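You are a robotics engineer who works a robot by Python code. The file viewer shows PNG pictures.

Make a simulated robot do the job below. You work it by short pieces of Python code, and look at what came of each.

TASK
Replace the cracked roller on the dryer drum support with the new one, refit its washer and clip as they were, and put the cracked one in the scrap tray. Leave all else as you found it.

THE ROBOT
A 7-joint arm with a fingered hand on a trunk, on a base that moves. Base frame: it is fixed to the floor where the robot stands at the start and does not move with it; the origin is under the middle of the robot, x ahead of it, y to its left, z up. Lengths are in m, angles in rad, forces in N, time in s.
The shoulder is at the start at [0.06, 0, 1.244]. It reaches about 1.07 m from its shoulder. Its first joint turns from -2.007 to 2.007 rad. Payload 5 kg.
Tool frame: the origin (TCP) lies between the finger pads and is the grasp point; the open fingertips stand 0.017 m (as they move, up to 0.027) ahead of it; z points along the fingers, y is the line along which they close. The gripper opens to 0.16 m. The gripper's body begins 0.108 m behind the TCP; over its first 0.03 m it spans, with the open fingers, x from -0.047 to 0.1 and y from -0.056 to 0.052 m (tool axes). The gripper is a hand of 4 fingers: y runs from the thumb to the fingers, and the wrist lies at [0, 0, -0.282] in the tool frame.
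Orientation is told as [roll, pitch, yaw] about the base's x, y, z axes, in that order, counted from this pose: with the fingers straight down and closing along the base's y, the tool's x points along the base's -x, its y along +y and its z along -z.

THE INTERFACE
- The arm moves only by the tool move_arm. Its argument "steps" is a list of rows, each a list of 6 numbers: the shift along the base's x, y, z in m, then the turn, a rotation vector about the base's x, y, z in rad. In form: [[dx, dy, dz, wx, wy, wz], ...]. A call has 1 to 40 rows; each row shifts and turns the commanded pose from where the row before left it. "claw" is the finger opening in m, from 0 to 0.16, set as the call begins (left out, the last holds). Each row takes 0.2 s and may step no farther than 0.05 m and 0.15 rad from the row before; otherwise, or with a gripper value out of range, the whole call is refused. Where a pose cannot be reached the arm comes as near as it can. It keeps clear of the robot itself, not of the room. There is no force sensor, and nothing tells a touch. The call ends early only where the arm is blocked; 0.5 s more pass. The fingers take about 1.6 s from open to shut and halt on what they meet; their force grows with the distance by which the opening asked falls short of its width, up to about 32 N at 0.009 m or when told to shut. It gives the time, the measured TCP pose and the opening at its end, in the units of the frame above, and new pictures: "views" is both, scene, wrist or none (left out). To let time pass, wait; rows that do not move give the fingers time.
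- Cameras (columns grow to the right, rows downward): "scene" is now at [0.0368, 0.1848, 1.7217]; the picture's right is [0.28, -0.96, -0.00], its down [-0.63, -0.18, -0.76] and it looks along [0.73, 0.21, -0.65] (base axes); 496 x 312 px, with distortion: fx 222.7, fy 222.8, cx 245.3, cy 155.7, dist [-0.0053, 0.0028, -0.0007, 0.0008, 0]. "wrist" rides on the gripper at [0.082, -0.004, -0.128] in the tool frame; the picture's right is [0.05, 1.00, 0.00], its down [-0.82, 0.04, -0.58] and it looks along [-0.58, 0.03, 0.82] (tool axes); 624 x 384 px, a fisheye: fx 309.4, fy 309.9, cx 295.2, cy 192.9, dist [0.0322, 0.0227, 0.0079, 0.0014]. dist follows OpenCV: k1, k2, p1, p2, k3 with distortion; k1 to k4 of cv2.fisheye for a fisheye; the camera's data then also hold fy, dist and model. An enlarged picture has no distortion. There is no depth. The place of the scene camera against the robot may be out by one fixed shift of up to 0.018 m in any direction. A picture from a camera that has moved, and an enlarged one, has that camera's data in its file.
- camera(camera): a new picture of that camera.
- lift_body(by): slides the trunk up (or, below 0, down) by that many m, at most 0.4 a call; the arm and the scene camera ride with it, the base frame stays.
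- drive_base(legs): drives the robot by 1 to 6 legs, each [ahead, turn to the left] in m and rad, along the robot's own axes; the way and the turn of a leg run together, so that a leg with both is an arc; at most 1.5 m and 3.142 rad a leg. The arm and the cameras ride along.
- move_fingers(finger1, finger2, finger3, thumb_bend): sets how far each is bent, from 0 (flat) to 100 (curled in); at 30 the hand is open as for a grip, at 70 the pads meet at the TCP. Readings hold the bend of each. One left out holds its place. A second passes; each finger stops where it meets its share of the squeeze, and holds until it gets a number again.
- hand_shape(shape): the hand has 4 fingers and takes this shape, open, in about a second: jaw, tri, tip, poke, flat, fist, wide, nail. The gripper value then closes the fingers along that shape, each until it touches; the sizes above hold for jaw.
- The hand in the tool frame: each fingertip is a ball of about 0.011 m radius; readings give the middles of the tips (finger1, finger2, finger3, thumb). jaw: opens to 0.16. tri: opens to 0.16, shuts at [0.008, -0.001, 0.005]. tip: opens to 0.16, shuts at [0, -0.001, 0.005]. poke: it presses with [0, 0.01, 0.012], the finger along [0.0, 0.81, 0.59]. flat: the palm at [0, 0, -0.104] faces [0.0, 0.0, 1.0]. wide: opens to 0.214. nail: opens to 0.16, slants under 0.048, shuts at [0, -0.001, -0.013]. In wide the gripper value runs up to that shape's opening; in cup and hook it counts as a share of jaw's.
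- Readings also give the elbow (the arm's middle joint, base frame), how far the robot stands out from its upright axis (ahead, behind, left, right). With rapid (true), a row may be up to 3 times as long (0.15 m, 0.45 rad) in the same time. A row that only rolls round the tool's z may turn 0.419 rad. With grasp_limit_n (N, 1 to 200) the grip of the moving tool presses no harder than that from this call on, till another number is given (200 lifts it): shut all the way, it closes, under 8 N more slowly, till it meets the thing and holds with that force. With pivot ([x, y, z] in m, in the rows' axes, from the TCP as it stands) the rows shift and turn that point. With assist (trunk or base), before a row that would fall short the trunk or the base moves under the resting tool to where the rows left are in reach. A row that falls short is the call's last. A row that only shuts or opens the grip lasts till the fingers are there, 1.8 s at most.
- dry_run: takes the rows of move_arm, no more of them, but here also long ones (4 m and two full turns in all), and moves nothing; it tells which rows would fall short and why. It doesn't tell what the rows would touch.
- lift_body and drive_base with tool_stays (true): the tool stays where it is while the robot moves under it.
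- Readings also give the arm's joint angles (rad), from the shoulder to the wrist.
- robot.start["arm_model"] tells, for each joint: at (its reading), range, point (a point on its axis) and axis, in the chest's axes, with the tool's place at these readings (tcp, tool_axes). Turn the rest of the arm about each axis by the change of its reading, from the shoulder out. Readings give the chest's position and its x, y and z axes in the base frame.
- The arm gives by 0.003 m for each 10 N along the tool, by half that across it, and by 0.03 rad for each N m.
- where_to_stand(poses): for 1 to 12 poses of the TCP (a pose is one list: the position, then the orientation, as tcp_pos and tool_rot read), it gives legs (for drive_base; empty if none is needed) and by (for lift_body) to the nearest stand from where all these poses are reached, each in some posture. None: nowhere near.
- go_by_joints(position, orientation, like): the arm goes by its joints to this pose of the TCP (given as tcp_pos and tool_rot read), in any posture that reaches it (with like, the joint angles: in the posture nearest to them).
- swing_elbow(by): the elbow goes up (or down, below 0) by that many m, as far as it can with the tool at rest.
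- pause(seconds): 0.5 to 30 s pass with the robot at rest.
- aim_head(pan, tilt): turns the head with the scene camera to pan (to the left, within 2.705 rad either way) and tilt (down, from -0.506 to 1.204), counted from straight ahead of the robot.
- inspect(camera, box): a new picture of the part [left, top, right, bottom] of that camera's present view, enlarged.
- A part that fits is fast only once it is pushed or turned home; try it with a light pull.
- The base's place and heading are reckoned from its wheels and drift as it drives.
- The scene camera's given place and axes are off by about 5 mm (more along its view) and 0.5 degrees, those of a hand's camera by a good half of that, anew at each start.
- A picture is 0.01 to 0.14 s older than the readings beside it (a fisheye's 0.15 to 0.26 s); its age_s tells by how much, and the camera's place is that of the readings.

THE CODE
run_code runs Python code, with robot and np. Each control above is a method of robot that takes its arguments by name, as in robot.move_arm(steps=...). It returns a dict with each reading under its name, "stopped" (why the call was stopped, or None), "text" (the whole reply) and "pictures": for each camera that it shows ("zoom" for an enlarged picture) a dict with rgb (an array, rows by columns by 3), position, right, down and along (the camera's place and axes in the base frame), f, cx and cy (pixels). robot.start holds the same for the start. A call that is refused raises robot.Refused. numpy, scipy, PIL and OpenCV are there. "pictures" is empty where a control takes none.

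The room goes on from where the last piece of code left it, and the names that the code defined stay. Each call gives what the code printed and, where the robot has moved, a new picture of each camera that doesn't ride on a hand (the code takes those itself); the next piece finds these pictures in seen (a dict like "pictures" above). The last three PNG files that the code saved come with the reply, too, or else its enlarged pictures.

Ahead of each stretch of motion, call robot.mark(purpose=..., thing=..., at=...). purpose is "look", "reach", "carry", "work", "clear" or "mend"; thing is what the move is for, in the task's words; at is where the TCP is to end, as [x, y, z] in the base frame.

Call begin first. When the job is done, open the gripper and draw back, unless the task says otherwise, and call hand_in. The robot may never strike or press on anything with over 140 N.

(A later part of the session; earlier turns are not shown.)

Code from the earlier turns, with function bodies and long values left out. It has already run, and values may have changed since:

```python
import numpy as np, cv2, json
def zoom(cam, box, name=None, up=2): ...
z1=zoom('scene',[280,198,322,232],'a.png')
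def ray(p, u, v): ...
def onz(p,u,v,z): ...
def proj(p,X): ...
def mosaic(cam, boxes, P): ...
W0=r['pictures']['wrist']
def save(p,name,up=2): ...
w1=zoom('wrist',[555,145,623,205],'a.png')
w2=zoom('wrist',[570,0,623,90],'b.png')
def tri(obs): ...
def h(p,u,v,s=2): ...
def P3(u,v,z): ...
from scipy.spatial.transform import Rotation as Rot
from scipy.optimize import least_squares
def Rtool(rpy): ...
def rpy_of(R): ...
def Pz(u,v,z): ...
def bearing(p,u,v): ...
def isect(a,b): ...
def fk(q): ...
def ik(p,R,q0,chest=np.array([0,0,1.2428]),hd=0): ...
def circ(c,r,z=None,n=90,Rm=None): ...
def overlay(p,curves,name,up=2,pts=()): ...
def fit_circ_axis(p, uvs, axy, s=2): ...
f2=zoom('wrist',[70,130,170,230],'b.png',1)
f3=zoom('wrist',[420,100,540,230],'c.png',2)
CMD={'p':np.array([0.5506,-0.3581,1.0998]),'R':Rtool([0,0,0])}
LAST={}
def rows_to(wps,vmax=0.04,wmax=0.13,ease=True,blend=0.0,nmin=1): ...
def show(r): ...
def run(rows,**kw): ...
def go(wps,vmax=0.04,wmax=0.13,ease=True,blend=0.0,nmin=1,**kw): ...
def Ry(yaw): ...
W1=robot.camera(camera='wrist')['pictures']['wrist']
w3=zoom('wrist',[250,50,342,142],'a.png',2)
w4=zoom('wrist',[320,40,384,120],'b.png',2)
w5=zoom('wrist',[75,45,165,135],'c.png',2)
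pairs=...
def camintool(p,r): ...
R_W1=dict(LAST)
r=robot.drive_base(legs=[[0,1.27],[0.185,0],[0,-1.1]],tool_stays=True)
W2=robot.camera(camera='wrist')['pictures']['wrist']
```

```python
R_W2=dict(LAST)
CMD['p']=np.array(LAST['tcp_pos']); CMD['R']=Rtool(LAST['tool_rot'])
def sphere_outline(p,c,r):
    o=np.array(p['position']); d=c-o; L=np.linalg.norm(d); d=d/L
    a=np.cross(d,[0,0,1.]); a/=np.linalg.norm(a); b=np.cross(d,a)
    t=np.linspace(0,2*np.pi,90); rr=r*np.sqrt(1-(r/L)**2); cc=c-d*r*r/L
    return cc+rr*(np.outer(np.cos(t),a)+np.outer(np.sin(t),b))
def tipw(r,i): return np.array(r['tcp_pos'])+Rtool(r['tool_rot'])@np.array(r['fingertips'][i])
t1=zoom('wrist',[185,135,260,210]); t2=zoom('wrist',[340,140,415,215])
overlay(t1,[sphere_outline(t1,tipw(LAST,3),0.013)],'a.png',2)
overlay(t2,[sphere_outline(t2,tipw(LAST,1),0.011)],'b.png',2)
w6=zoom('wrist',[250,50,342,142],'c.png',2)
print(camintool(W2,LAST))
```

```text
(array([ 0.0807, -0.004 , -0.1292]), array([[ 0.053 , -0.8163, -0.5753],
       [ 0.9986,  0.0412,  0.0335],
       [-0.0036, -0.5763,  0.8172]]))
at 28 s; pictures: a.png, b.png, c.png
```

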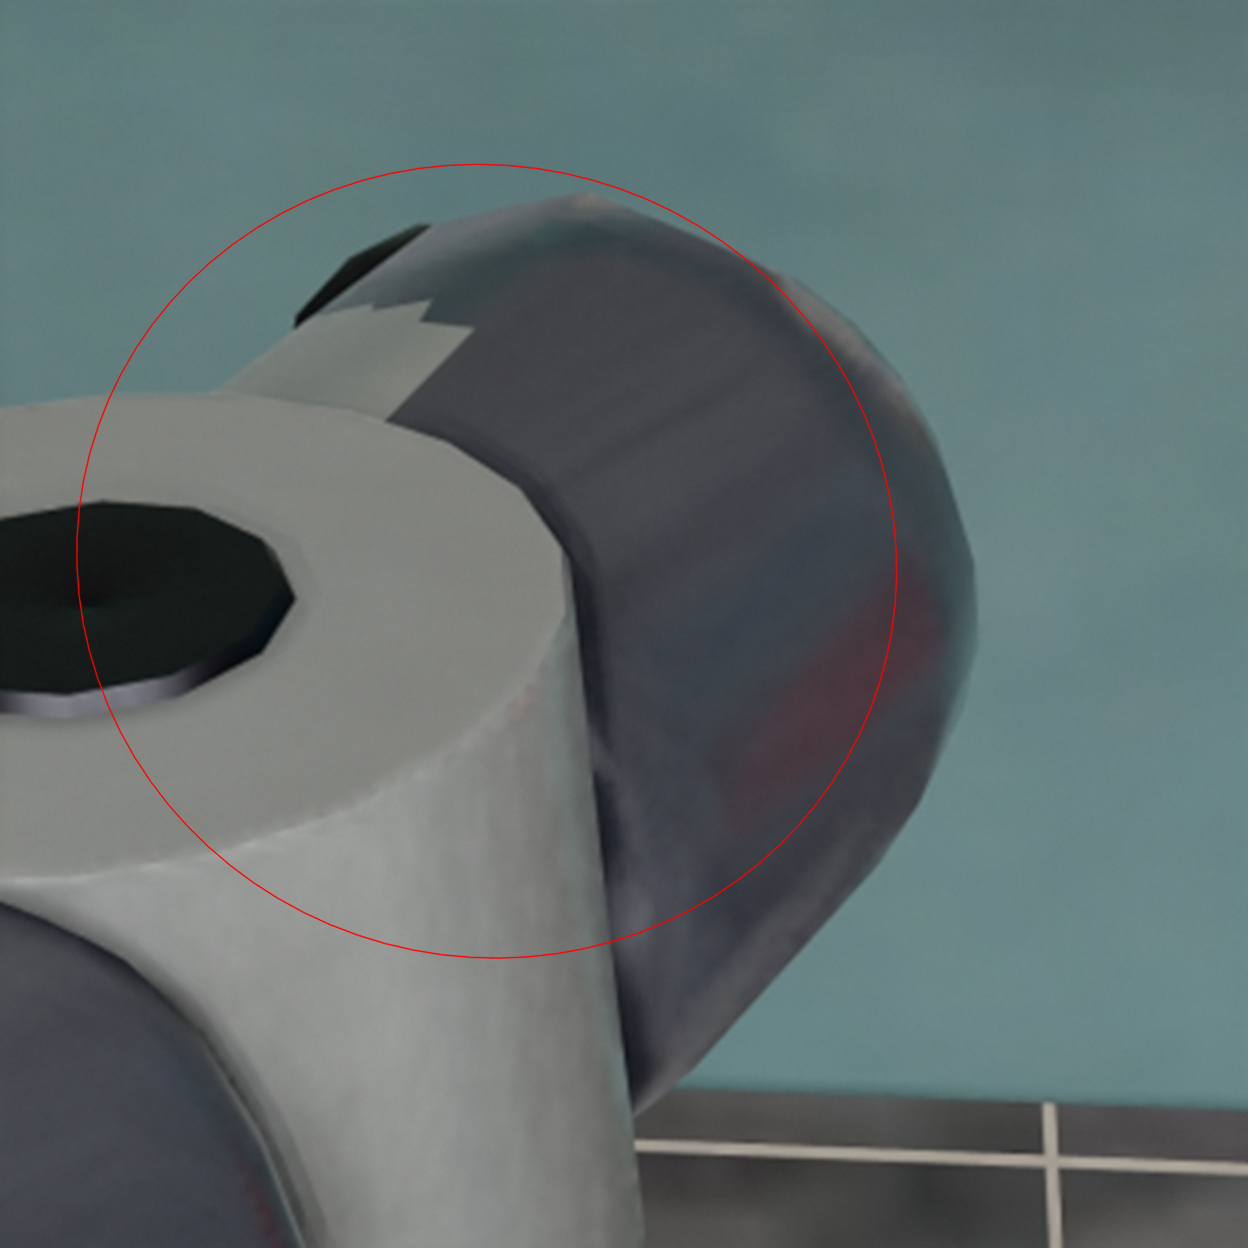

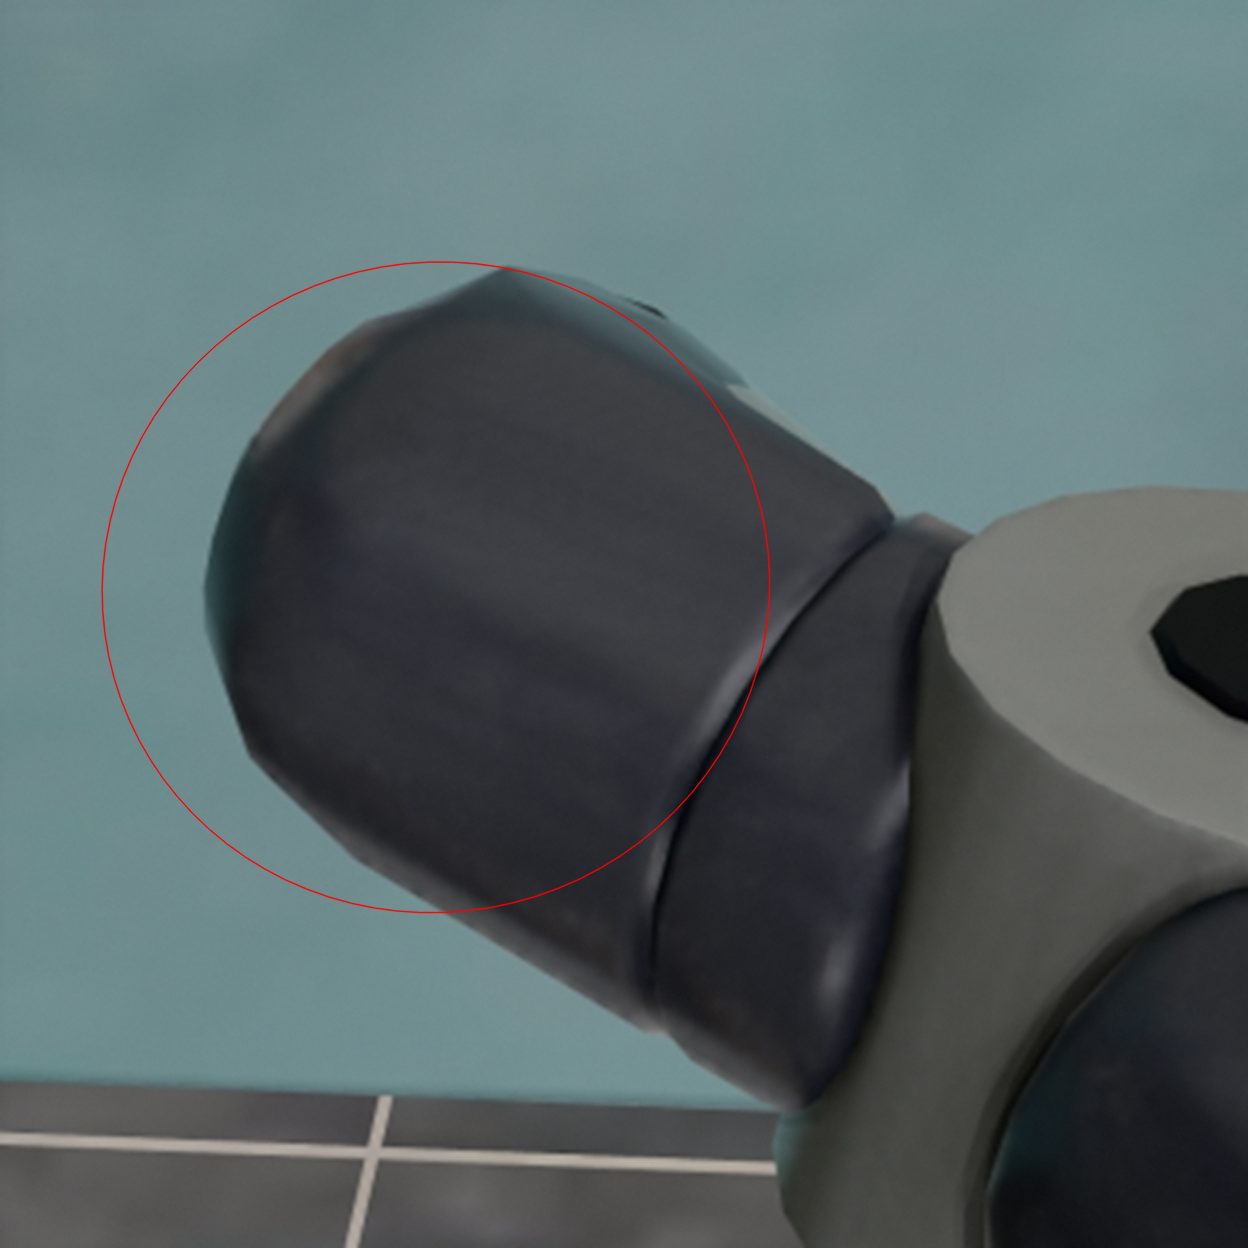

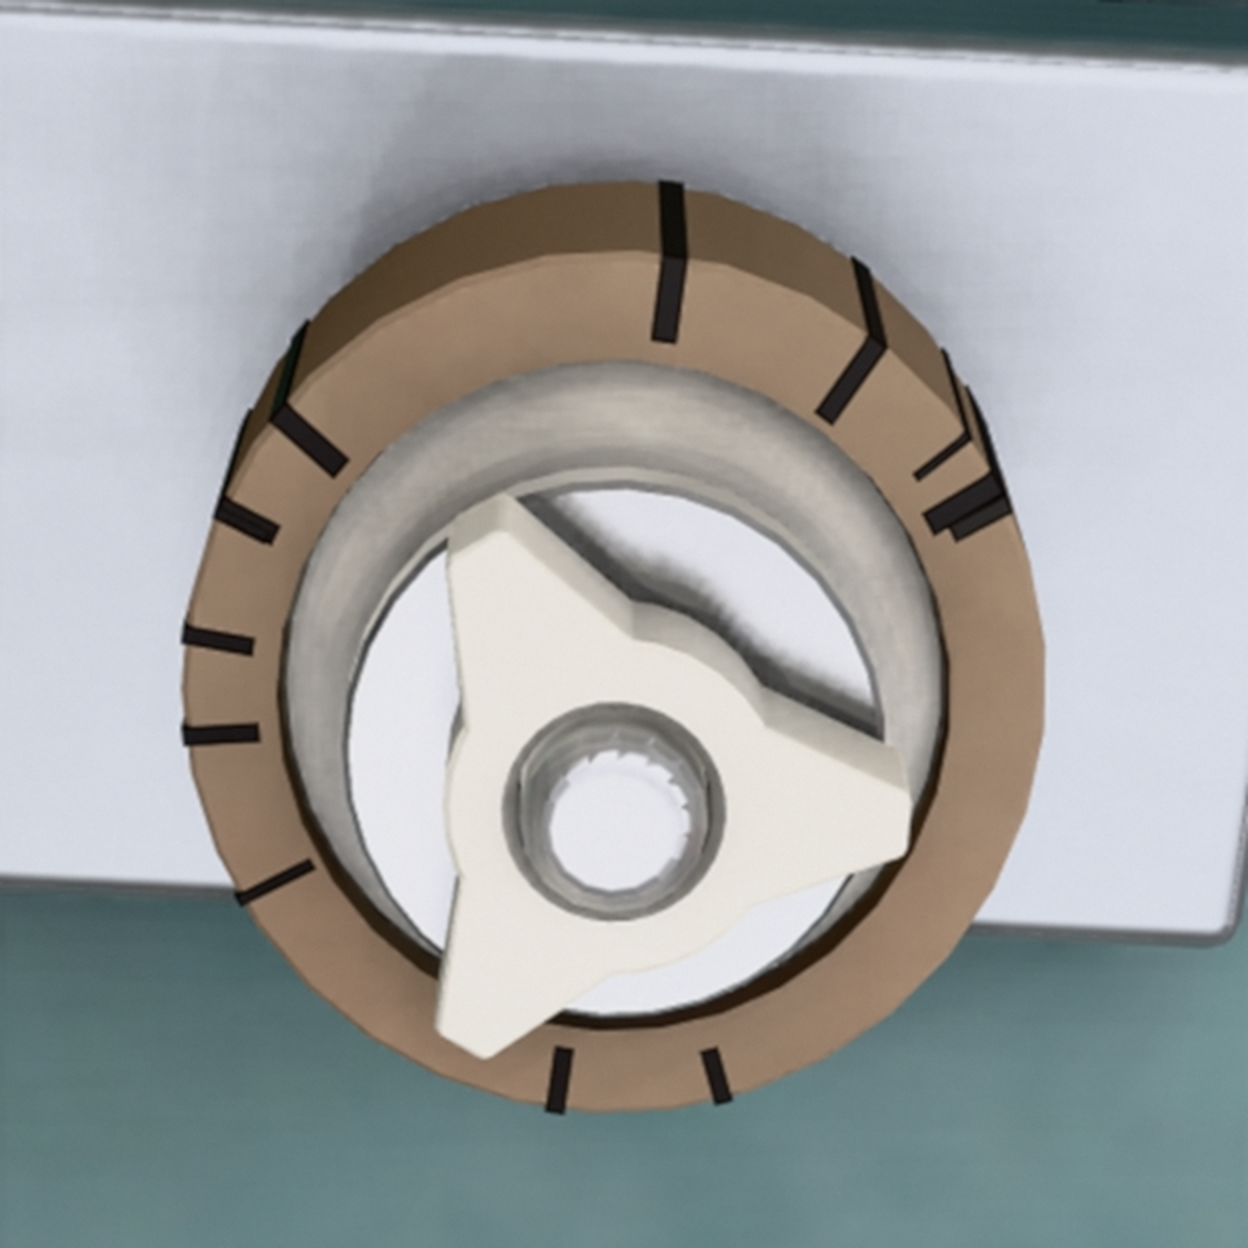

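```python
# nominal camera in tool
Rc0=np.array([[0.0520,-0.8150,-0.5772],[0.9986,0.0418,0.0310],[-0.0010,-0.5779,0.8160]]); U,_,Vt=np.linalg.svd(Rc0); Rc0=U@Vt
pc0=np.array([0.082,-0.004,-0.129])
def camray(p,u,v):
    d=ray(p,u,v); return np.array([d@p['right'],d@p['down'],d@p['along']])
sil=[(f2,1,[0,-0.093,0.004],1,[(352,137),(405,147),(470,172),(503,215),(517,262)]),
(f3,2,[0.03,0.091,0.006],0,[(585,210),(520,215),(450,232),(385,285),(345,335),(334,390)]),
(f3,2,[0.0,0.091,0.006],0,[(395,630),(320,630),(245,657),(195,715),(179,765)]),
(f3,2,[-0.03,0.091,0.006],0,[(240,965),(165,963),(110,990),(68,1035),(55,1085)]),
(t1,2,[0,-0.041,0.004],1,[(588,192),(690,228),(780,272),(850,322),(930,430),(973,560),(977,640)]),
(t2,2,[0,0.0388,0.006],0,[(507,266),(365,322),(255,437),(204,585),(247,748)])]
SIL=[(np.array(c),k,camray(*h(p,u,v,s))) for p,s,c,k,uv in sil for u,v in uv]
def silres(dp,dr,rad):
    Rc=Rot.from_rotvec(dr).as_matrix()@Rc0; pc=pc0+dp; out=[]
    for c,k,d in SIL:
        d=Rc@d; e=c-pc; out.append(np.linalg.norm(e-d*(e@d))-rad[k])
    return np.array(out)
s=least_squares(lambda x: np.r_[silres(x[:3],x[3:6],x[6:8])/0.0005,x[:3]/0.003,x[3:6]/0.004,(x[6:8]-[0.011,0.013])/0.0007],np.r_[np.zeros(6),0.011,0.013],x_scale=0.001)
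print(s.x*1000); print((silres(s.x[:3],s.x[3:6],s.x[6:])*1000).round(1))
print('sd',np.sqrt(np.diag(np.linalg.inv(s.jac.T@s.jac)))*1000)
```

```text
[-1.0942 -1.8134  1.4408  0.5711  1.8907  2.9866 10.9391 13.1572]
[ 0.1 -0.5  0.2  0.   0.2  0.2  0.   0.4 -0.   0.2 -0.1  0.   0.   0.3
  0.1  0.1 -0.4 -0.3 -0.4 -0.1  0.1  0.4 -0.1 -0.2 -0.  -0.1  0.   0.1
  0.2 -0.  -0.2  0.  -0.2]
sd [0.5464 0.6786 0.6475 3.1795 3.6737 2.8023 0.3071 0.354 ]
at 28 s; pictures: none, as the robot has not moved
```

```python
POSES={}; OBS=[]
def addpose(name,r,pic,old=False):
    Rc=np.stack([pic['right'],pic['down'],pic['along']],1); U,_,Vt=np.linalg.svd(Rc); Rc=U@Vt
    Ra=Rtool(r['tool_rot']); pa=np.array(r['tcp_pos'])
    Rb=Rc@Rc0.T; pb=pic['position']-Rb@pc0
    Rm=Rot.from_rotvec(0.5*Rot.from_matrix(Rb@Ra.T).as_rotvec()).as_matrix()@Ra
    POSES[name]=dict(p=(pa+pb)/2,R=Rm,old=old)
    print(name,'reading',pa,rpy_of(Ra),'from cam',pb,rpy_of(Rb))
def obs(pose,pic,d,s=2):
    for k,(u,v) in d.items(): OBS.append((pose,k,camray(*h(pic,u,v,s))))
addpose('P0',robot.start,W0,True); addpose('P1',R_W1,W1,True); addpose('P2',R_W2,W2)
obs('P0',w1,{k:a for k,(a,b) in pairs.items()}); obs('P1',w3,{k:b for k,(a,b) in pairs.items()})
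obs('P0',w2,{'gshaft':(1072,1117),'plate_nl':(1012,934),'tab_nl':(946,859)}); obs('P1',w5,{'gshaft':(484,853),'plate_nl':(257,252),'tab_nl':(230,447)})
obs('P2',w6,{'shaft':(619,820),'tipA1':(906,851),'tipA2':(911,804),'tipB1':(502,533),'tipB2':(450,561),'tipC1':(437,1028),'tipC2':(483,1058),'crack1in':(709,1049),'crack1out':(724,1102),'crack2in':(564,1049),'crack2out':(555,1112),'crack3in':(311,864),'crack3out':(238,900),'crack4in':(257,732),'crack5in':(252,646),'crack7in':(341,468),'crack7out':(277,411)})
obs('P1',w4,{'fbolt':(696,707),'ftab1':(837,547),'ftab2':(783,851),'plate_fl':(620,255),'plate_fr':(487,1183)})
CAL=dict(dp=np.zeros(3),dr=np.zeros(3))
PTS={}
SAMEZ=[['tipA1','tipA2','tipB1','tipB2','tipC1','tipC2'],['shaft','gshaft'],['crack1in','crack1out','crack2in','crack2out','crack3in','crack3out','crack4in','crack5in','crack7in','crack7out']]
def ba(verbose=True):
    from collections import Counter
    cnt=Counter(k for _,k,_ in OBS); names=[k for k in cnt if cnt[k]>=2]; pn=list(POSES)
    def unpack(x):
        dp,dr,rad,T=x[:3],x[3:6],x[6:8],x[8:11]; out={}
        Rz=Rot.from_euler('z',T[2]).as_matrix(); c=np.array([0.63,0.11,0])
        for i,n in enumerate(pn):
            e=x[11+6*i:17+6*i]; P=POSES[n]; p=P['p']+e[:3]; R=Rot.from_rotvec(e[3:]).as_matrix()@P['R']
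            if P['old']: p=Rz@(p-c)+c+np.r_[T[:2],0]; R=Rz@R
            out[n]=(p,R)
        X=x[11+6*len(pn):].reshape(-1,3)
        return dp,dr,rad,out,dict(zip(names,X))
    def f(x):
        dp,dr,rad,ps,X=unpack(x); Rc=Rot.from_rotvec(dr).as_matrix()@Rc0; res=[]
        cams={n:(p+R@(pc0+dp),R@Rc) for n,(p,R) in ps.items()}
        for n,k,d in OBS:
            if k in X:
                o,R=cams[n]; e=R.T@(X[k]-o); e/=np.linalg.norm(e); res.append((e-d)/0.0006)
        res=np.concatenate(res)
        zs=[np.array([X[k][2] for k in g if k in X]) for g in SAMEZ]
        pe=x[11:11+6*len(pn)].reshape(-1,6)/np.array([.0005]*3+[.0015]*3)
        return np.r_[res,silres(dp,dr,rad)/0.0006,dp/0.003,dr/0.005,(rad-[0.011,0.013])/0.0007,x[8:11]/[0.02,0.02,0.03],pe.ravel(),np.concatenate([(z-z.mean())/0.0002 for z in zs if len(z)])]
    X0=[]
    for k in names:
        if k in PTS: X0.append(PTS[k]); continue
        A=np.eye(3)*1e-3;b=np.array([0.63,0.11,0.9])*1e-3
        for n,kk,d in OBS:
            if kk==k:
                P=POSES[n]; o=P['p']+P['R']@pc0; dd=P['R']@Rc0@d; M=np.eye(3)-np.outer(dd,dd); A+=M; b+=M@o
        X0.append(np.linalg.solve(A,b))
    x0=np.r_[CAL['dp'],CAL['dr'],0.011,0.013,-0.007,0.006,0.007,np.zeros(6*len(pn)),np.ravel(X0)]
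    s=least_squares(f,x0,x_scale=0.001,loss='soft_l1',f_scale=2.0)
    dp,dr,rad,ps,X=unpack(s.x); CAL.update(dp=dp.copy(),dr=dr.copy(),ps=ps,T=s.x[8:11].copy()); PTS.update({k:v.copy() for k,v in X.items()})
    sd=np.sqrt(np.diag(np.linalg.inv(s.jac.T@s.jac)))
    print('cam dp',dp*1000,'dr',dr*1000,'sd',sd[:6]*1000,'T',s.x[8:11],'cost',s.cost,len(s.fun))
    if verbose:
        for n in pn: print(n,ps[n][0],rpy_of(ps[n][1]))
        for k in names: print(k,X[k])
ba()
```

```text
P0 reading [ 0.5509 -0.3585  1.1   ] [ 0.     0.    -0.001] from cam [ 0.5502 -0.3592  1.1011] [-0.001   0.0001 -0.0006]
P1 reading [0.6352 0.1103 1.0502] [-0.002  0.003 -1.507] from cam [0.636  0.1101 1.0505] [-0.0017  0.0021 -1.5078]
P2 reading [0.6284 0.1162 1.0501] [-0.004 -0.001 -1.5  ] from cam [0.6289 0.1152 1.0501] [-0.0015  0.0013 -1.499 ]
cam dp [-1.1518 -1.8655  1.3983] dr [-0.1518  2.4045  3.374 ] sd [0.4562 0.509  0.6849 1.4336 2.7359 2.2153] T [-0.0073  0.0035  0.0069] cost 6.601805170078204 251
P0 [ 0.5466 -0.3559  1.1006] [-0.0003  0.0001  0.0057]
P1 [0.6283 0.1137 1.0503] [-0.002   0.0021 -1.5001]
P2 [0.6286 0.1157 1.0501] [-0.0027  0.0005 -1.4995]
shaft [0.6274 0.1132 0.9431]
tipA1 [0.6461 0.1126 0.9408]
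tipA2 [0.6459 0.1157 0.9408]
tipB1 [0.6182 0.1294 0.9409]
tipB2 [0.6152 0.1273 0.9409]
tipC1 [0.6172 0.097  0.9409]
tipC2 [0.6205 0.0952 0.9408]
crack1in [0.6368 0.0895 0.9212]
crack1out [0.6384 0.0857 0.9212]
crack2in [0.6264 0.0884 0.9212]
crack2out [0.6263 0.0834 0.9212]
crack3in [0.6073 0.0998 0.9212]
crack3out [0.6024 0.0966 0.9212]
crack4in [0.603  0.1087 0.9212]
crack5in [0.6023 0.1145 0.9212]
crack7in [0.6073 0.1269 0.9212]
crack7out [0.6029 0.1299 0.9212]
gshaft [0.4563 0.1004 0.9431]
plate_nl [0.4012 0.1309 0.8697]
tab_nl [0.3795 0.1072 0.8522]
at 28 s; pictures: none, as the robot has not moved
```

```python
def fix(pic,pose):
    p,R=CAL['ps'][pose] if isinstance(pose,str) else pose
    Rc=R@Rot.from_rotvec(CAL['dr']).as_matrix()@Rc0
    q=dict(pic); q['position']=p+R@(pc0+CAL['dp']); q['right'],q['down'],q['along']=Rc[:,0],Rc[:,1],Rc[:,2]; return q
w1f=fix(w1,'P0'); w6f=fix(w6,'P2'); w3f=fix(w3,'P1')
def fit_multi(sets,s=2,z=None):
    def f(x):
        out=[]
        for p,uvs in sets:
            for u,v in uvs: out.append(np.linalg.norm(onz(*h(p,u,v,s),x[2] if z is None else z)[:2]-x[:2])-x[3])
        return np.r_[out,1e-6*(x[2]-0.92)]
    c0=np.mean([onz(*h(sets[0][0],u,v,s),0.92 if z is None else z) for u,v in sets[0][1]],0)
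    r=least_squares(f,[c0[0],c0[1],c0[2],0.02],x_scale=0.01); return r.x, round(float(np.abs(r.fun).max()),5)
print('roller top',fit_multi([(w1f,[(346,770),(420,832),(500,575),(360,805),(680,492)]),(w6f,[(610,250),(450,285),(183,690),(200,810),(400,1050),(630,1111),(860,1040),(990,897),(1046,660),(790,285)])]))
print('washer top',fit_multi([(w1f,[(511,765),(550,805),(545,695),(590,662),(680,612),(760,596),(828,625)]),(w6f,[(346,740),(380,615),(620,486),(760,530),(865,660),(620,1017),(770,960),(385,895)])]))
SH=np.array([0.6273,0.1131])
print('washer bottom',fit_circ_axis(w1f,[(490,755),(520,685),(600,627),(680,595),(740,582)],SH))
print('roller bottom',fit_circ_axis(w1f,[(214,690),(220,648),(262,580),(465,443),(562,418),(350,503)],SH))
print('hub base',fit_circ_axis(w1f,[(466,705),(490,660),(560,610),(640,580)],SH))
print('hole',fit_multi([(w6f,[(502,810),(614,702),(726,812),(614,920),(535,733),(693,735),(535,887),(693,889)])],z=0.9409))
print('bump',[np.linalg.norm(onz(*h(w6f,u,v),0.9409)[:2]-SH) for u,v in ((446,805),(700,948),(710,667))])
print('shaft dia',np.linalg.norm(onz(*h(w6f,523,810),0.941)-onz(*h(w6f,706,810),0.941)))
for nm,t,b in (('tipA','tipA1',(571,818)),('tipB','tipB2',(862,643)),('C','tipC2',(598,662))):
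    X=PTS[t]; d=ray(*h(w1f,*b)); o=w1f['position']; tt=((X-o)[:2]@d[:2])/(d[:2]@d[:2]); print(nm,'bottom z',(o+tt*d)[2])
w4f=fix(w4,'P1'); print(onz(*h(w4f,620,255),0.8697),onz(*h(w4f,487,1183),0.8697),onz(*h(w4f,696,707),0.855))
W2f=fix(W2,'P2')
print('bench right edge',onz(*h(W2f,175,391),0.85),onz(*h(W2f,650,411),0.85),onz(*h(W2f,1230,428),0.85))
print('tray',[onz(*h(W2f,u,v),z) for u,v,z in ((955,263,.89),(1072,268,.89),(898,418,.89),(925,245,.85))])
print('card corner',onz(*h(W2f,1025,44),0.85))
```

```text
roller top (array([0.6272, 0.113 , 0.9208, 0.0295]), 0.00039)
washer top (array([0.6271, 0.1127, 0.9307, 0.0178]), 0.0006)
washer bottom (array([0.927 , 0.0175]), np.float64(0.0005774922848583754))
roller bottom (array([0.8992, 0.0293]), np.float64(0.00010719760389044444))
hub base (array([0.9198, 0.0143]), np.float64(0.00035269011867651405))
hole (array([0.6271, 0.1129, 0.92  , 0.0071]), 5e-05)
bump [np.float64(0.010952786034026994), np.float64(0.01070501950494086), np.float64(0.010784268486721683)]
shaft dia 0.01169892064473394
tipA bottom z 0.9320331992600562
tipB bottom z 0.9333137140673793
C bottom z 0.932164109675919
[0.6783 0.1506 0.8697] [0.6834 0.0842 0.8697] [0.6944 0.1181 0.855 ]
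bench right edge [ 0.3342 -0.0752  0.85  ] [ 0.6862 -0.0484  0.85  ] [ 1.2798 -0.0069  0.85  ]
tray [array([0.8315, 0.1019, 0.89  ]), array([0.9171, 0.1155, 0.89  ]), array([ 0.8389, -0.0061,  0.89  ]), array([0.8347, 0.0962, 0.85  ])]
card corner [0.8572 0.2276 0.85  ]
at 28 s; pictures: none, as the robot has not moved
```

```python
CMD['p']=CAL['ps']['P2'][0].copy(); CMD['R']=CAL['ps']['P2'][1].copy()
AC=np.radians(3.9); YC=AC-np.pi/2; UC=np.array([np.cos(AC),np.sin(AC),0])
GC=np.r_[SH,0.947]+0.0045*UC
robot.mark(purpose='reach',thing='clip of the cracked roller',at=GC.tolist())
r=go([(GC+[0,0,0.022],Ry(YC))],vmax=0.03,claw=0.046)
def shot(name,r=None):
    W=robot.camera(camera='wrist')['pictures']['wrist']; addpose(name,LAST,W); return W
def zat(W,X,half,name=None,up=2):
    uv=proj(W,X)[0]; b=[uv[0]-half,uv[1]-half,uv[0]+half,uv[1]+half]
    b=[max(0,b[0]),max(0,b[1]),min(W['rgb'].shape[1]-1,b[2]),min(W['rgb'].shape[0]-1,b[3])]
    return zoom('wrist' if W['model']=='fisheye' else 'scene',b,name,up)
W3=shot('P3'); save(W3,'a.png')
w7=zat(W3,np.r_[SH,0.93],72,'b.png')
```

```text
t 29.5 tcp [0.6294, 0.1148, 0.9696] rot [-0.004, -0.001, -1.5] w 0.0467 stopped None | cmd [0.6318 0.1134 0.969 ] [ 0.      0.     -1.5027]
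   tips [[0.0297, 0.1246, -0.0152], [-0.0001, 0.0333, 0.0066], [-0.0293, 0.1258, -0.0147], [0.0, -0.0359, 0.0037]] q [0.572, 0.641, 0.288, 1.85, -0.48, 0.803, -0.215] elbow [0.3491, 0.1072, 1.5301]
P3 reading [0.6294 0.1148 0.9696] [-0.004 -0.001 -1.5  ] from cam [0.6296 0.1141 0.9699] [-0.005   0.0004 -1.4979]
at 30 s; pictures: scene, a.png, b.png
```

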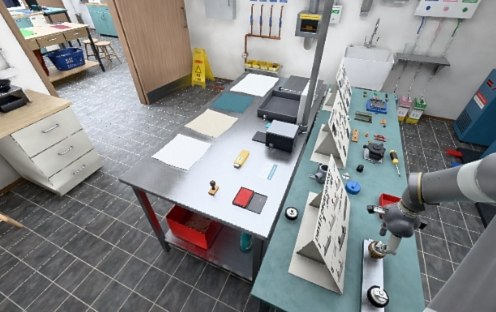

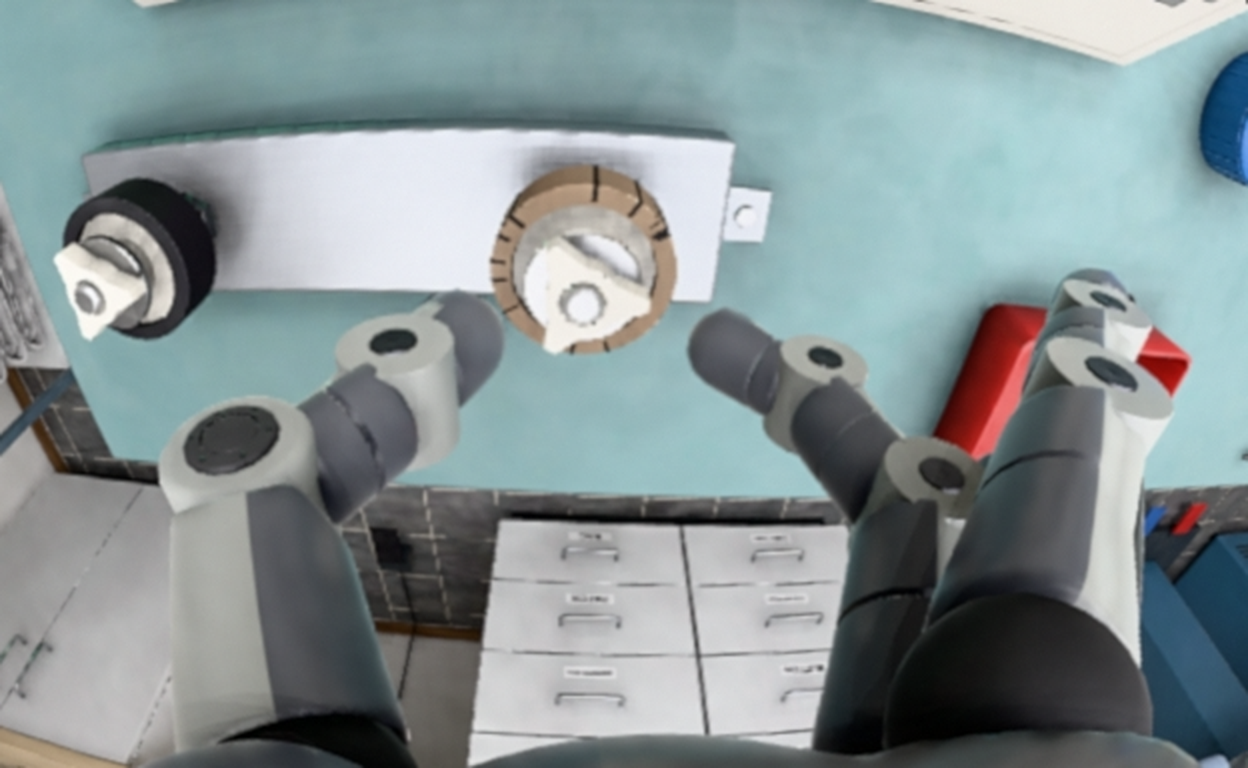

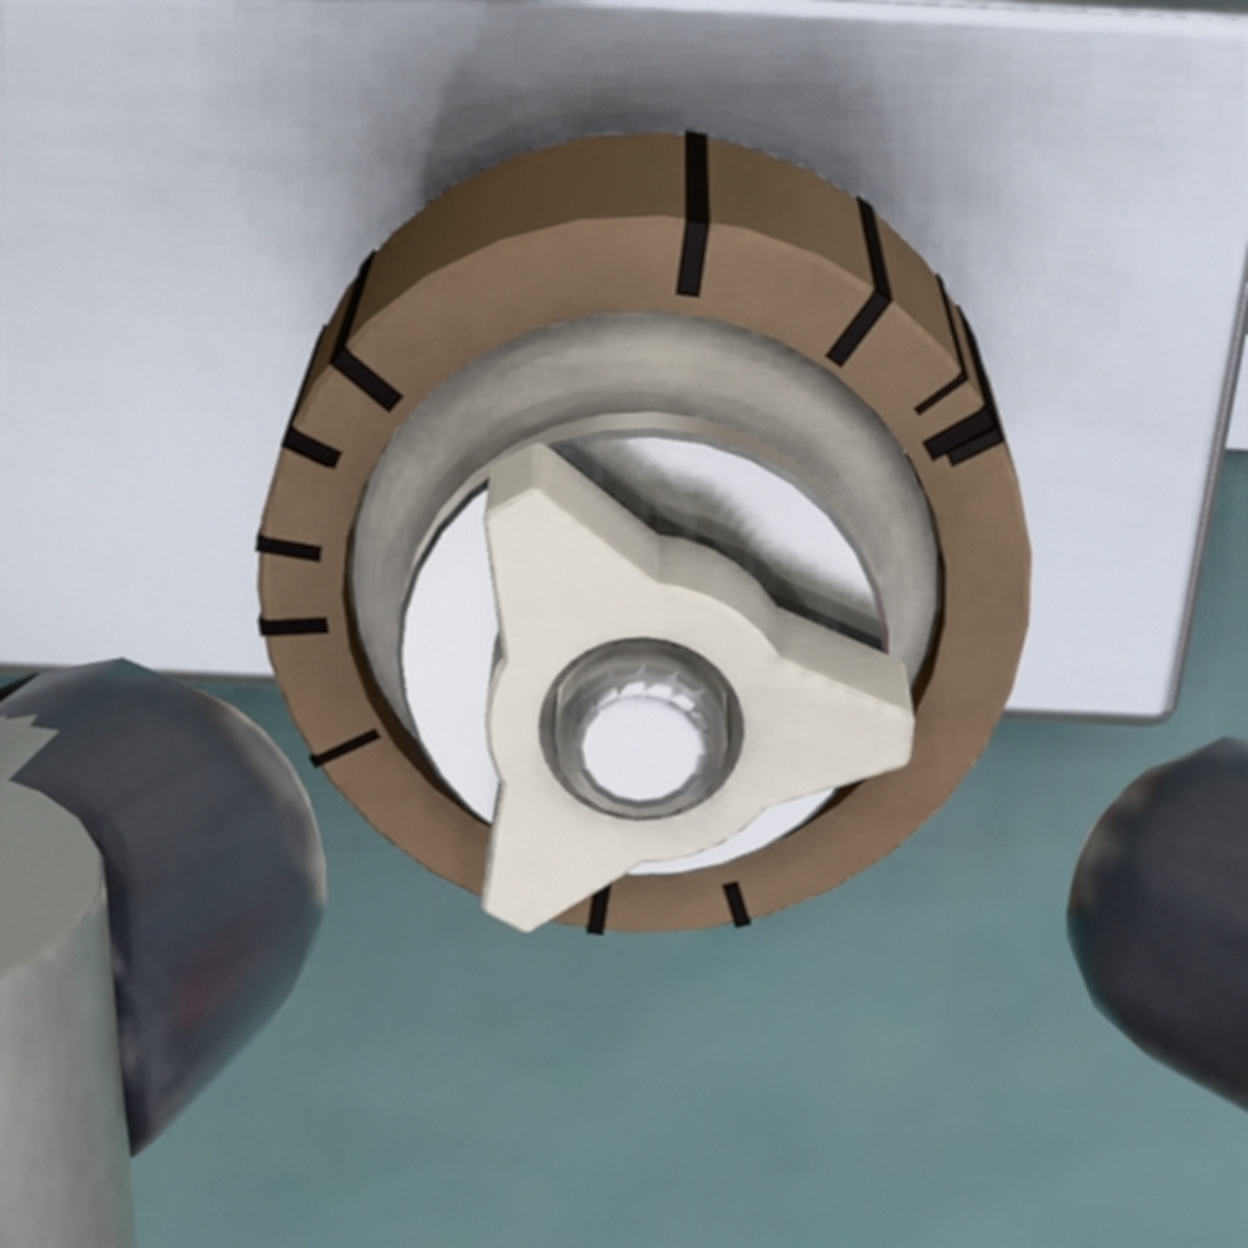

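```python
obs('P3',w7,{'shaft':(644,742),'tipA1':(908,762),'tipA2':(912,722),'tipB1':(537,490),'tipB2':(487,518),'tipC1':(482,906),'tipC2':(525,931),'crack1in':(730,884),'crack1out':(743,924),'crack2out':(595,933),'crack3in':(377,734),'crack3out':(313,763),'crack4in':(326,625),'crack5in':(320,553),'crack7in':(396,403),'crack7out':(336,356)})
def addsil(p,c,k,uv,s=2):
    for u,v in uv: SIL.append((np.array(c),k,camray(*h(p,u,v,s))))
addsil(w7,[0,-0.036,0.004],1,[(122,658),(190,683),(260,730),(308,800),(326,870)])
addsil(w7,[0,0.0339,0.006],0,[(1225,738),(1145,770),(1090,835),(1067,910),(1092,995)])
ba(False)
for n in POSES: print(n,CAL['ps'][n][0],rpy_of(CAL['ps'][n][1]))
for k in ('shaft','tipA1','tipA2','tipB1','tipB2','tipC1','tipC2','tab_nl'): print(k,PTS[k])
r2=robot.camera(camera='wrist'); print(r2['text'], r2['pictures']['wrist']['position'], W3['position'])
```

```text
cam dp [-1.2053 -1.7778  1.157 ] dr [0.4104 3.0638 3.5948] sd [0.4295 0.4657 0.6159 1.3872 2.5548 2.1656] T [-0.008   0.0033  0.0075] cost 12.180512378246643 315
P0 [ 0.5461 -0.3562  1.1006] [-0.0004  0.0003  0.0063]
P1 [0.6276 0.1136 1.0501] [-0.0017  0.0019 -1.4995]
P2 [0.628  0.1156 1.05  ] [-0.0031  0.0002 -1.4993]
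P3 [0.6301 0.1146 0.9701] [-0.0045  0.0002 -1.4992]
shaft [0.6266 0.113  0.9429]
tipA1 [0.6454 0.1125 0.9405]
tipA2 [0.6451 0.1155 0.9405]
tipB1 [0.6175 0.1293 0.9405]
tipB2 [0.6144 0.1271 0.9406]
tipC1 [0.6165 0.0969 0.9406]
tipC2 [0.6197 0.095  0.9405]
tab_nl [0.3786 0.107  0.852 ]
taken [0.6203 0.1956 1.0989] [0.6203 0.1956 1.0989]
at 30 s; pictures: none, as the robot has not moved
```

```python
SH=np.array([0.6265,0.1128])
def rel(d,R=None,**kw): return go([(CMD['p']+np.array(d,float),R)],**kw)
r=rel([0.0009,-0.0015,-0.0234],vmax=0.012)
W4=shot('P4')
w8=zat(W4,np.r_[SH,0.935],72,'b.png')
S1=robot.camera(camera='scene')['pictures']['scene']
s1=zat(S1,np.r_[SH,0.94],20,'a.png')
```

```text
t 30.6 tcp [0.6329, 0.114, 0.946] rot [-0.004, -0.001, -1.5] w 0.0467 stopped None | cmd [0.6327 0.1119 0.9456] [ 0.      0.     -1.5027]
   tips [[0.0297, 0.1246, -0.0152], [-0.0001, 0.0333, 0.0066], [-0.0293, 0.1258, -0.0147], [0.0, -0.0359, 0.0037]] q [0.562, 0.688, 0.272, 1.84, -0.483, 0.759, -0.194] elbow [0.3656, 0.1038, 1.5194]
P4 reading [0.6329 0.114  0.946 ] [-0.004 -0.001 -1.5  ] from cam [0.6316 0.1126 0.9455] [-0.0041  0.0018 -1.4981]
at 31 s; pictures: scene, b.png, a.png
```

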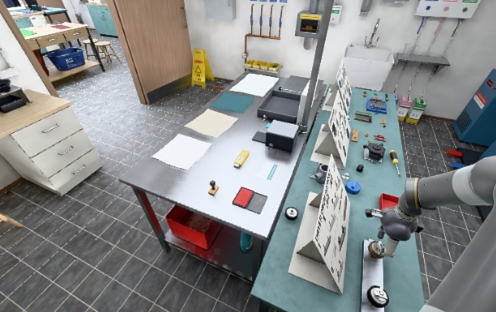

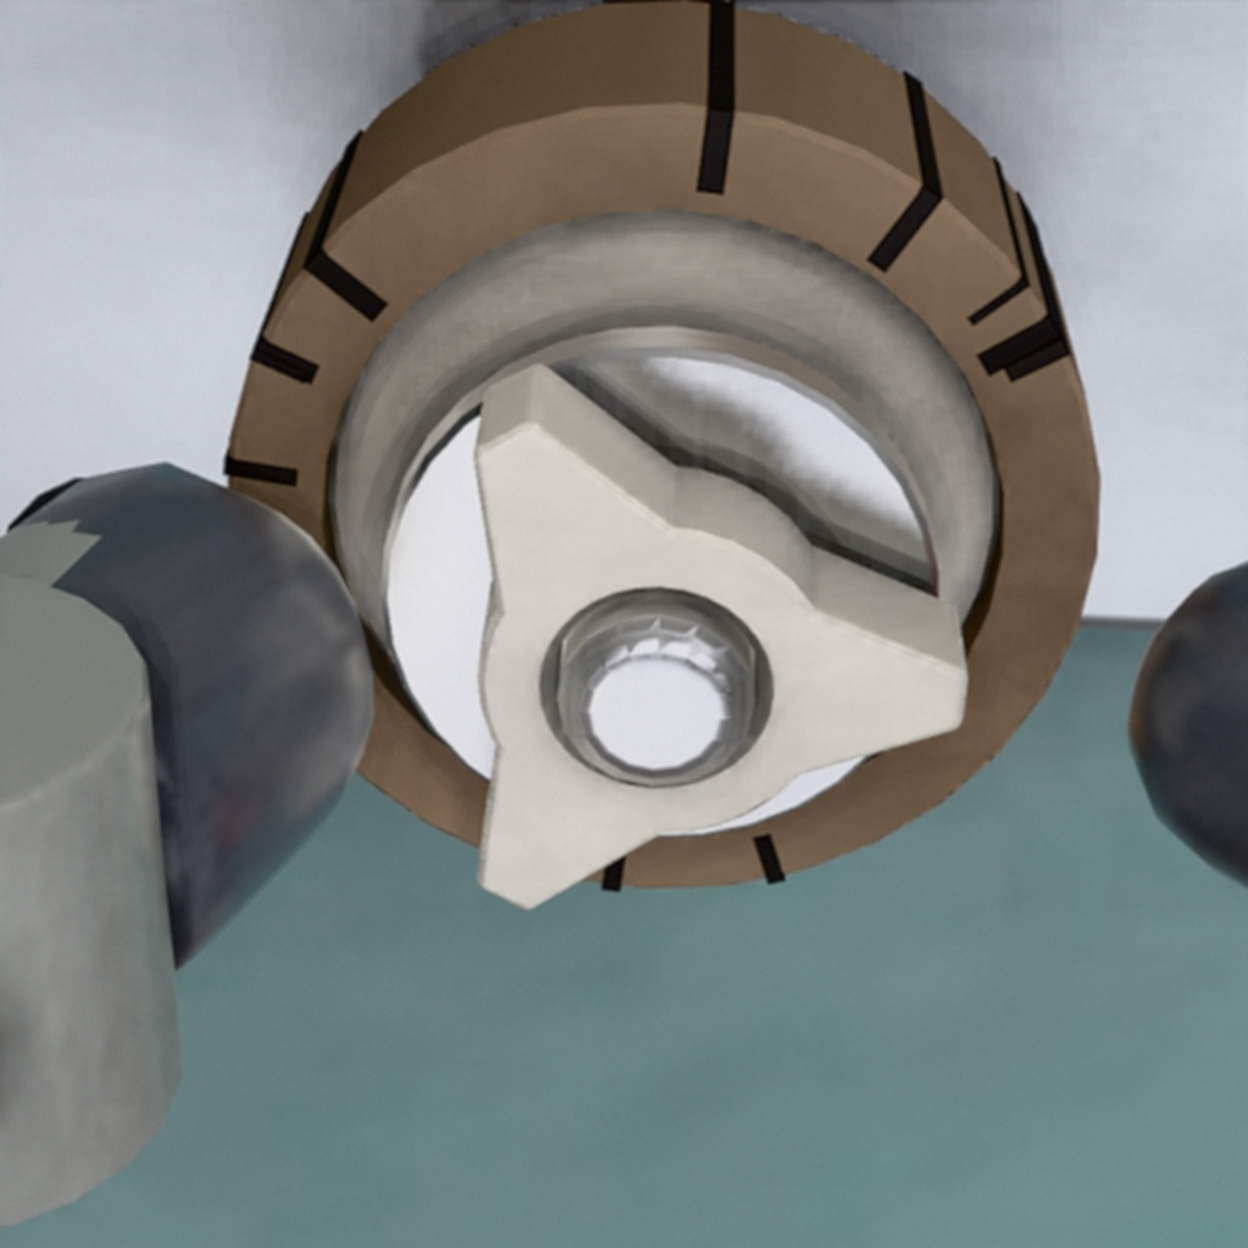

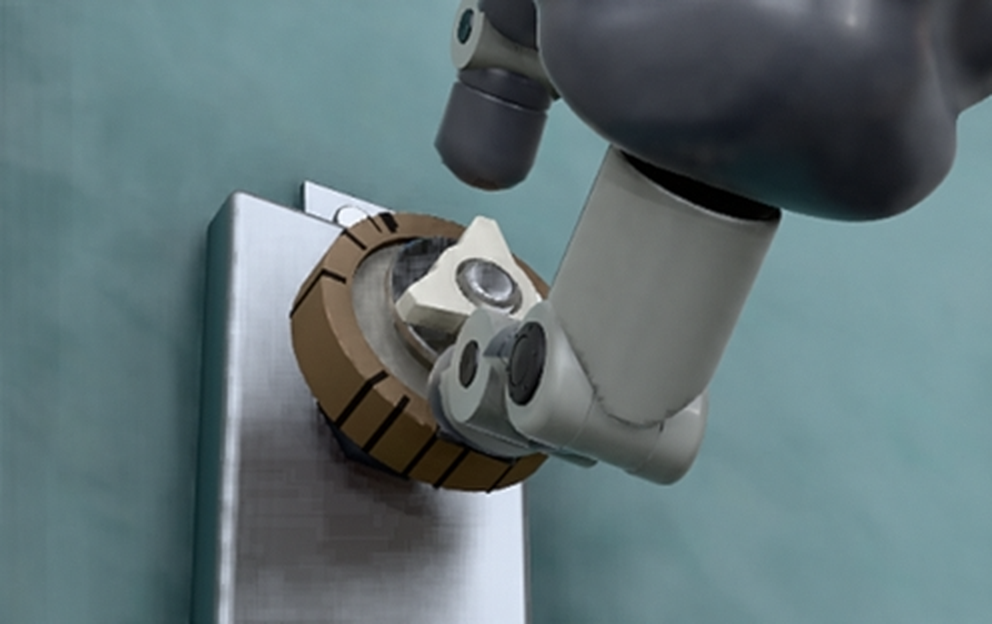

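```python
obs('P4',w8,{'shaft':(657,710),'tipA1':(959,725),'tipA2':(965,681),'tipB1':(532,424),'tipB2':(478,456),'tipC1':(479,884),'tipC2':(526,908),'crack1in':(762,837),'crack1out':(777,881),'crack2out':(611,890),'crack5in':(297,477),'crack7in':(380,312),'crack7out':(309,260)})
ba(False)
for n in ('P3','P4'): print(n,CAL['ps'][n][0],rpy_of(CAL['ps'][n][1]))
def clipc():
    return np.mean([PTS[k] for k in ('tipA1','tipA2','tipB1','tipB2','tipC1','tipC2')],0)
print(clipc(),PTS['shaft'])
p,R=CAL['ps']['P4']; print('clip top centre in tool',R.T@(clipc()-p))
```

```text
cam dp [-1.3239 -1.7268  0.9846] dr [0.9613 4.2728 3.6995] sd [0.4223 0.4651 0.6111 1.3752 2.4735 2.1679] T [-0.008   0.003   0.0078] cost 20.219217567216994 360
P3 [0.6301 0.1145 0.9697] [-0.0042  0.0003 -1.4991]
P4 [0.6323 0.1134 0.9468] [-0.0046  0.     -1.4992]
[0.6264 0.1126 0.9399] [0.6265 0.1129 0.9426]
clip top centre in tool [-0.0004 -0.0059  0.007 ]
at 31 s; pictures: none, as the robot has not moved
```

```python
r=rel([-0.0014,-0.0005,-0.0009],ease=False)
r=run([[0]*6],claw=0.0,grasp_limit_n=20)
print(r['text'])
W5=shot('P5')
w9=zat(W5,np.r_[SH,0.935],72,'b.png')
```

```text
t 31.2 tcp [0.6311, 0.1137, 0.9468] rot [-0.002, -0.001, -1.5] w 0.0467 stopped None | cmd [0.6313 0.1114 0.9447] [ 0.      0.     -1.5027]
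   tips [[0.0297, 0.1246, -0.0152], [-0.0001, 0.0333, 0.0066], [-0.0293, 0.1258, -0.0147], [0.0, -0.0359, 0.0037]] q [0.564, 0.686, 0.272, 1.847, -0.482, 0.754, -0.194] elbow [0.3614, 0.1054, 1.5186]
t 32.9 tcp [0.6324, 0.1131, 0.946] rot [-0.002, -0.001, -1.496] w 0.026 stopped None | cmd [0.6313 0.1114 0.9447] [ 0.      0.     -1.5027]
   tips [[0.0304, 0.1131, -0.0052], [-0.0002, 0.0208, 0.0056], [-0.0295, 0.1125, -0.0052], [0.0, -0.0259, 0.0027]] q [0.564, 0.686, 0.272, 1.845, -0.482, 0.754, -0.195] elbow [0.3634, 0.1045, 1.5175]
t: 32.9
tcp_pos: [0.6324, 0.1131, 0.946]
tool_rot: [-0.002, -0.001, -1.496]
gripper_width: 0.026
shape: tip
bend: [12.0, 65.0, 12.0, 63.0]
fingertips: [[0.0304, 0.1131, -0.0052], [-0.0002, 0.0208, 0.0056], [-0.0295, 0.1125, -0.0052], [0.0, -0.0259, 0.0027]]
joint angles: [0.564, 0.686, 0.272, 1.845, -0.482, 0.754, -0.195]
elbow: [0.3634, 0.1045, 1.5175]
joints allow a turn about the tool's z of: [4.887, -3.142]
trunk travel left (down, up): [-0.852, 0.138]
robot x, y, heading: [0.042, 0.183, 0.195]
stands out: [0.693, 0.302, 0.345, 0.345]
chest position: [0.0448, 0.1818, 1.243]
chest axes: [[0.9811, 0.1936, -0.0002], [-0.1936, 0.9811, 0.0001], [0.0002, -0.0001, 1.0]]
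head pan, tilt: [0.286, 0.712]
P5 reading [0.6324 0.1131 0.946 ] [-0.002 -0.001 -1.496] from cam [0.6311 0.1123 0.9445] [-0.0021  0.0006 -1.4966]
at 33 s; pictures: scene, b.png
```

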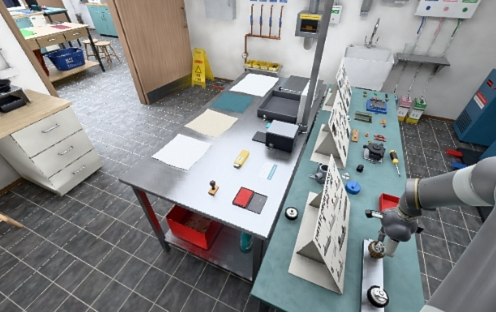

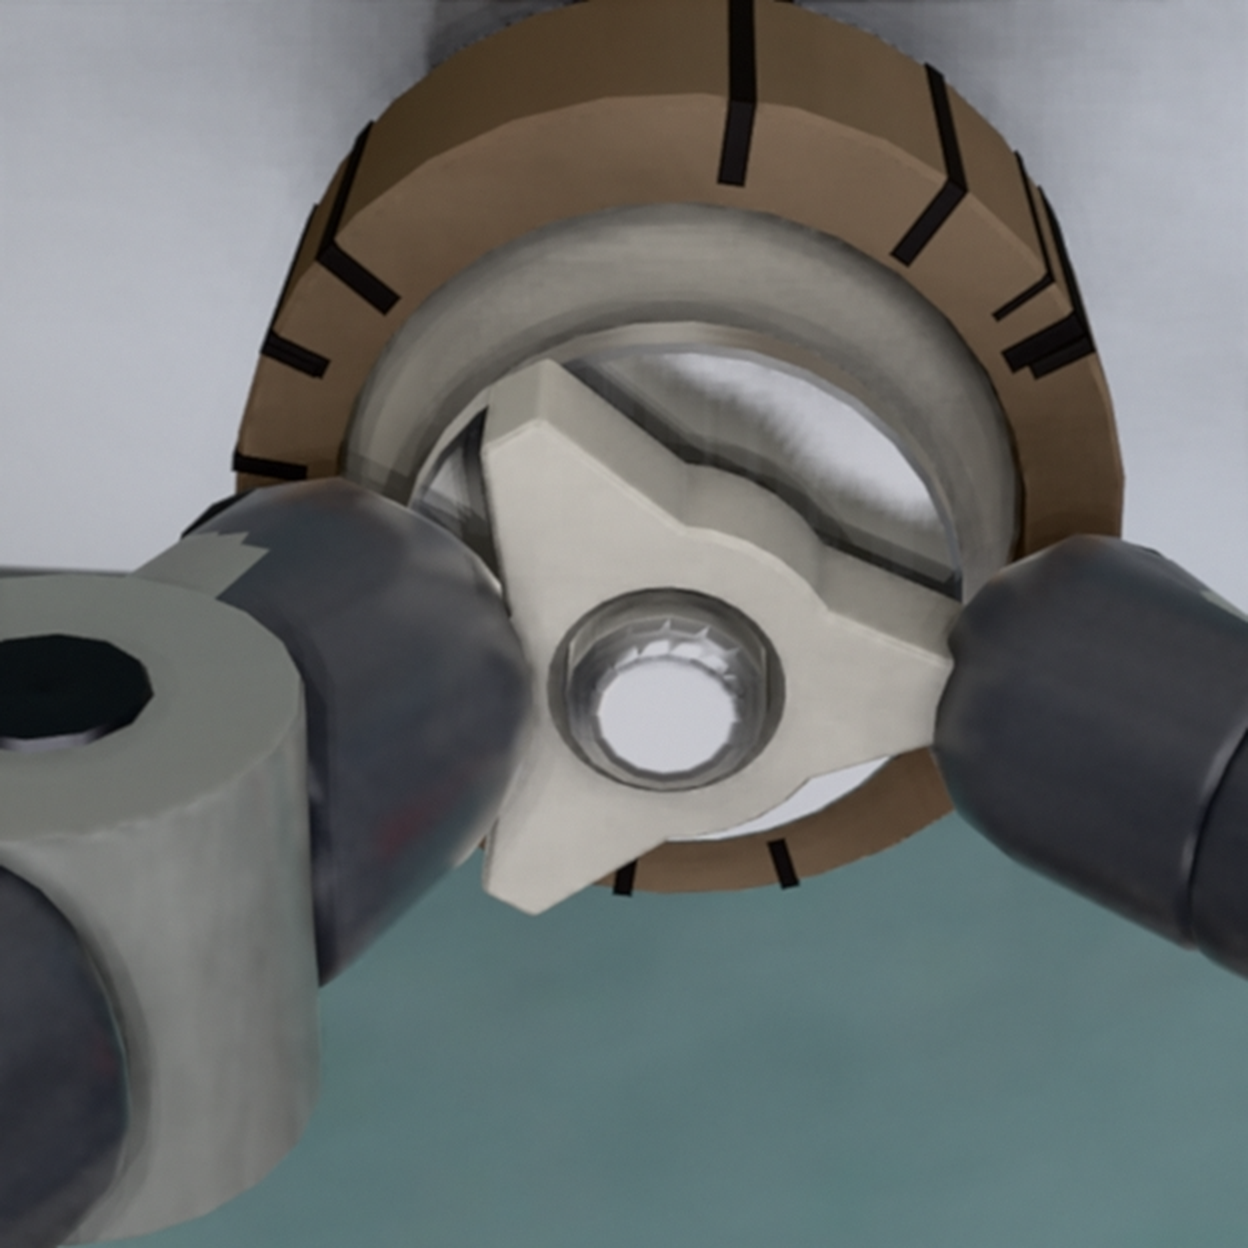

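```python
robot.mark(purpose='work',thing='pull the clip off the shaft',at=(CMD['p']+[0,0,0.024]).tolist())
r=run([[0,0,0.003,0,0,0]]*4+[[0,0,0.006,0,0,0]]*2)
W6=shot('P6')
w10=zat(W6,np.r_[SH,0.945],72,'b.png')
s1=zat(S1,np.r_[SH,0.95],20,'a.png')
```

```text
t 34.8 tcp [0.6312, 0.1136, 0.9702] rot [-0.001, -0.001, -1.496] w 0.0256 stopped None | cmd [0.6313 0.1114 0.9687] [ 0.      0.     -1.5027]
   tips [[0.03, 0.1005, 0.0026], [-0.0002, 0.0208, 0.0056], [-0.0301, 0.1009, 0.0035], [-0.0005, -0.0254, 0.0036]] q [0.572, 0.641, 0.284, 1.848, -0.476, 0.805, -0.223] elbow [0.3507, 0.1049, 1.5292]
P6 reading [0.6312 0.1136 0.9702] [-0.001 -0.001 -1.496] from cam [0.6307 0.1115 0.9694] [-0.0015  0.0011 -1.4986]
at 35 s; pictures: scene, b.png, a.png
```

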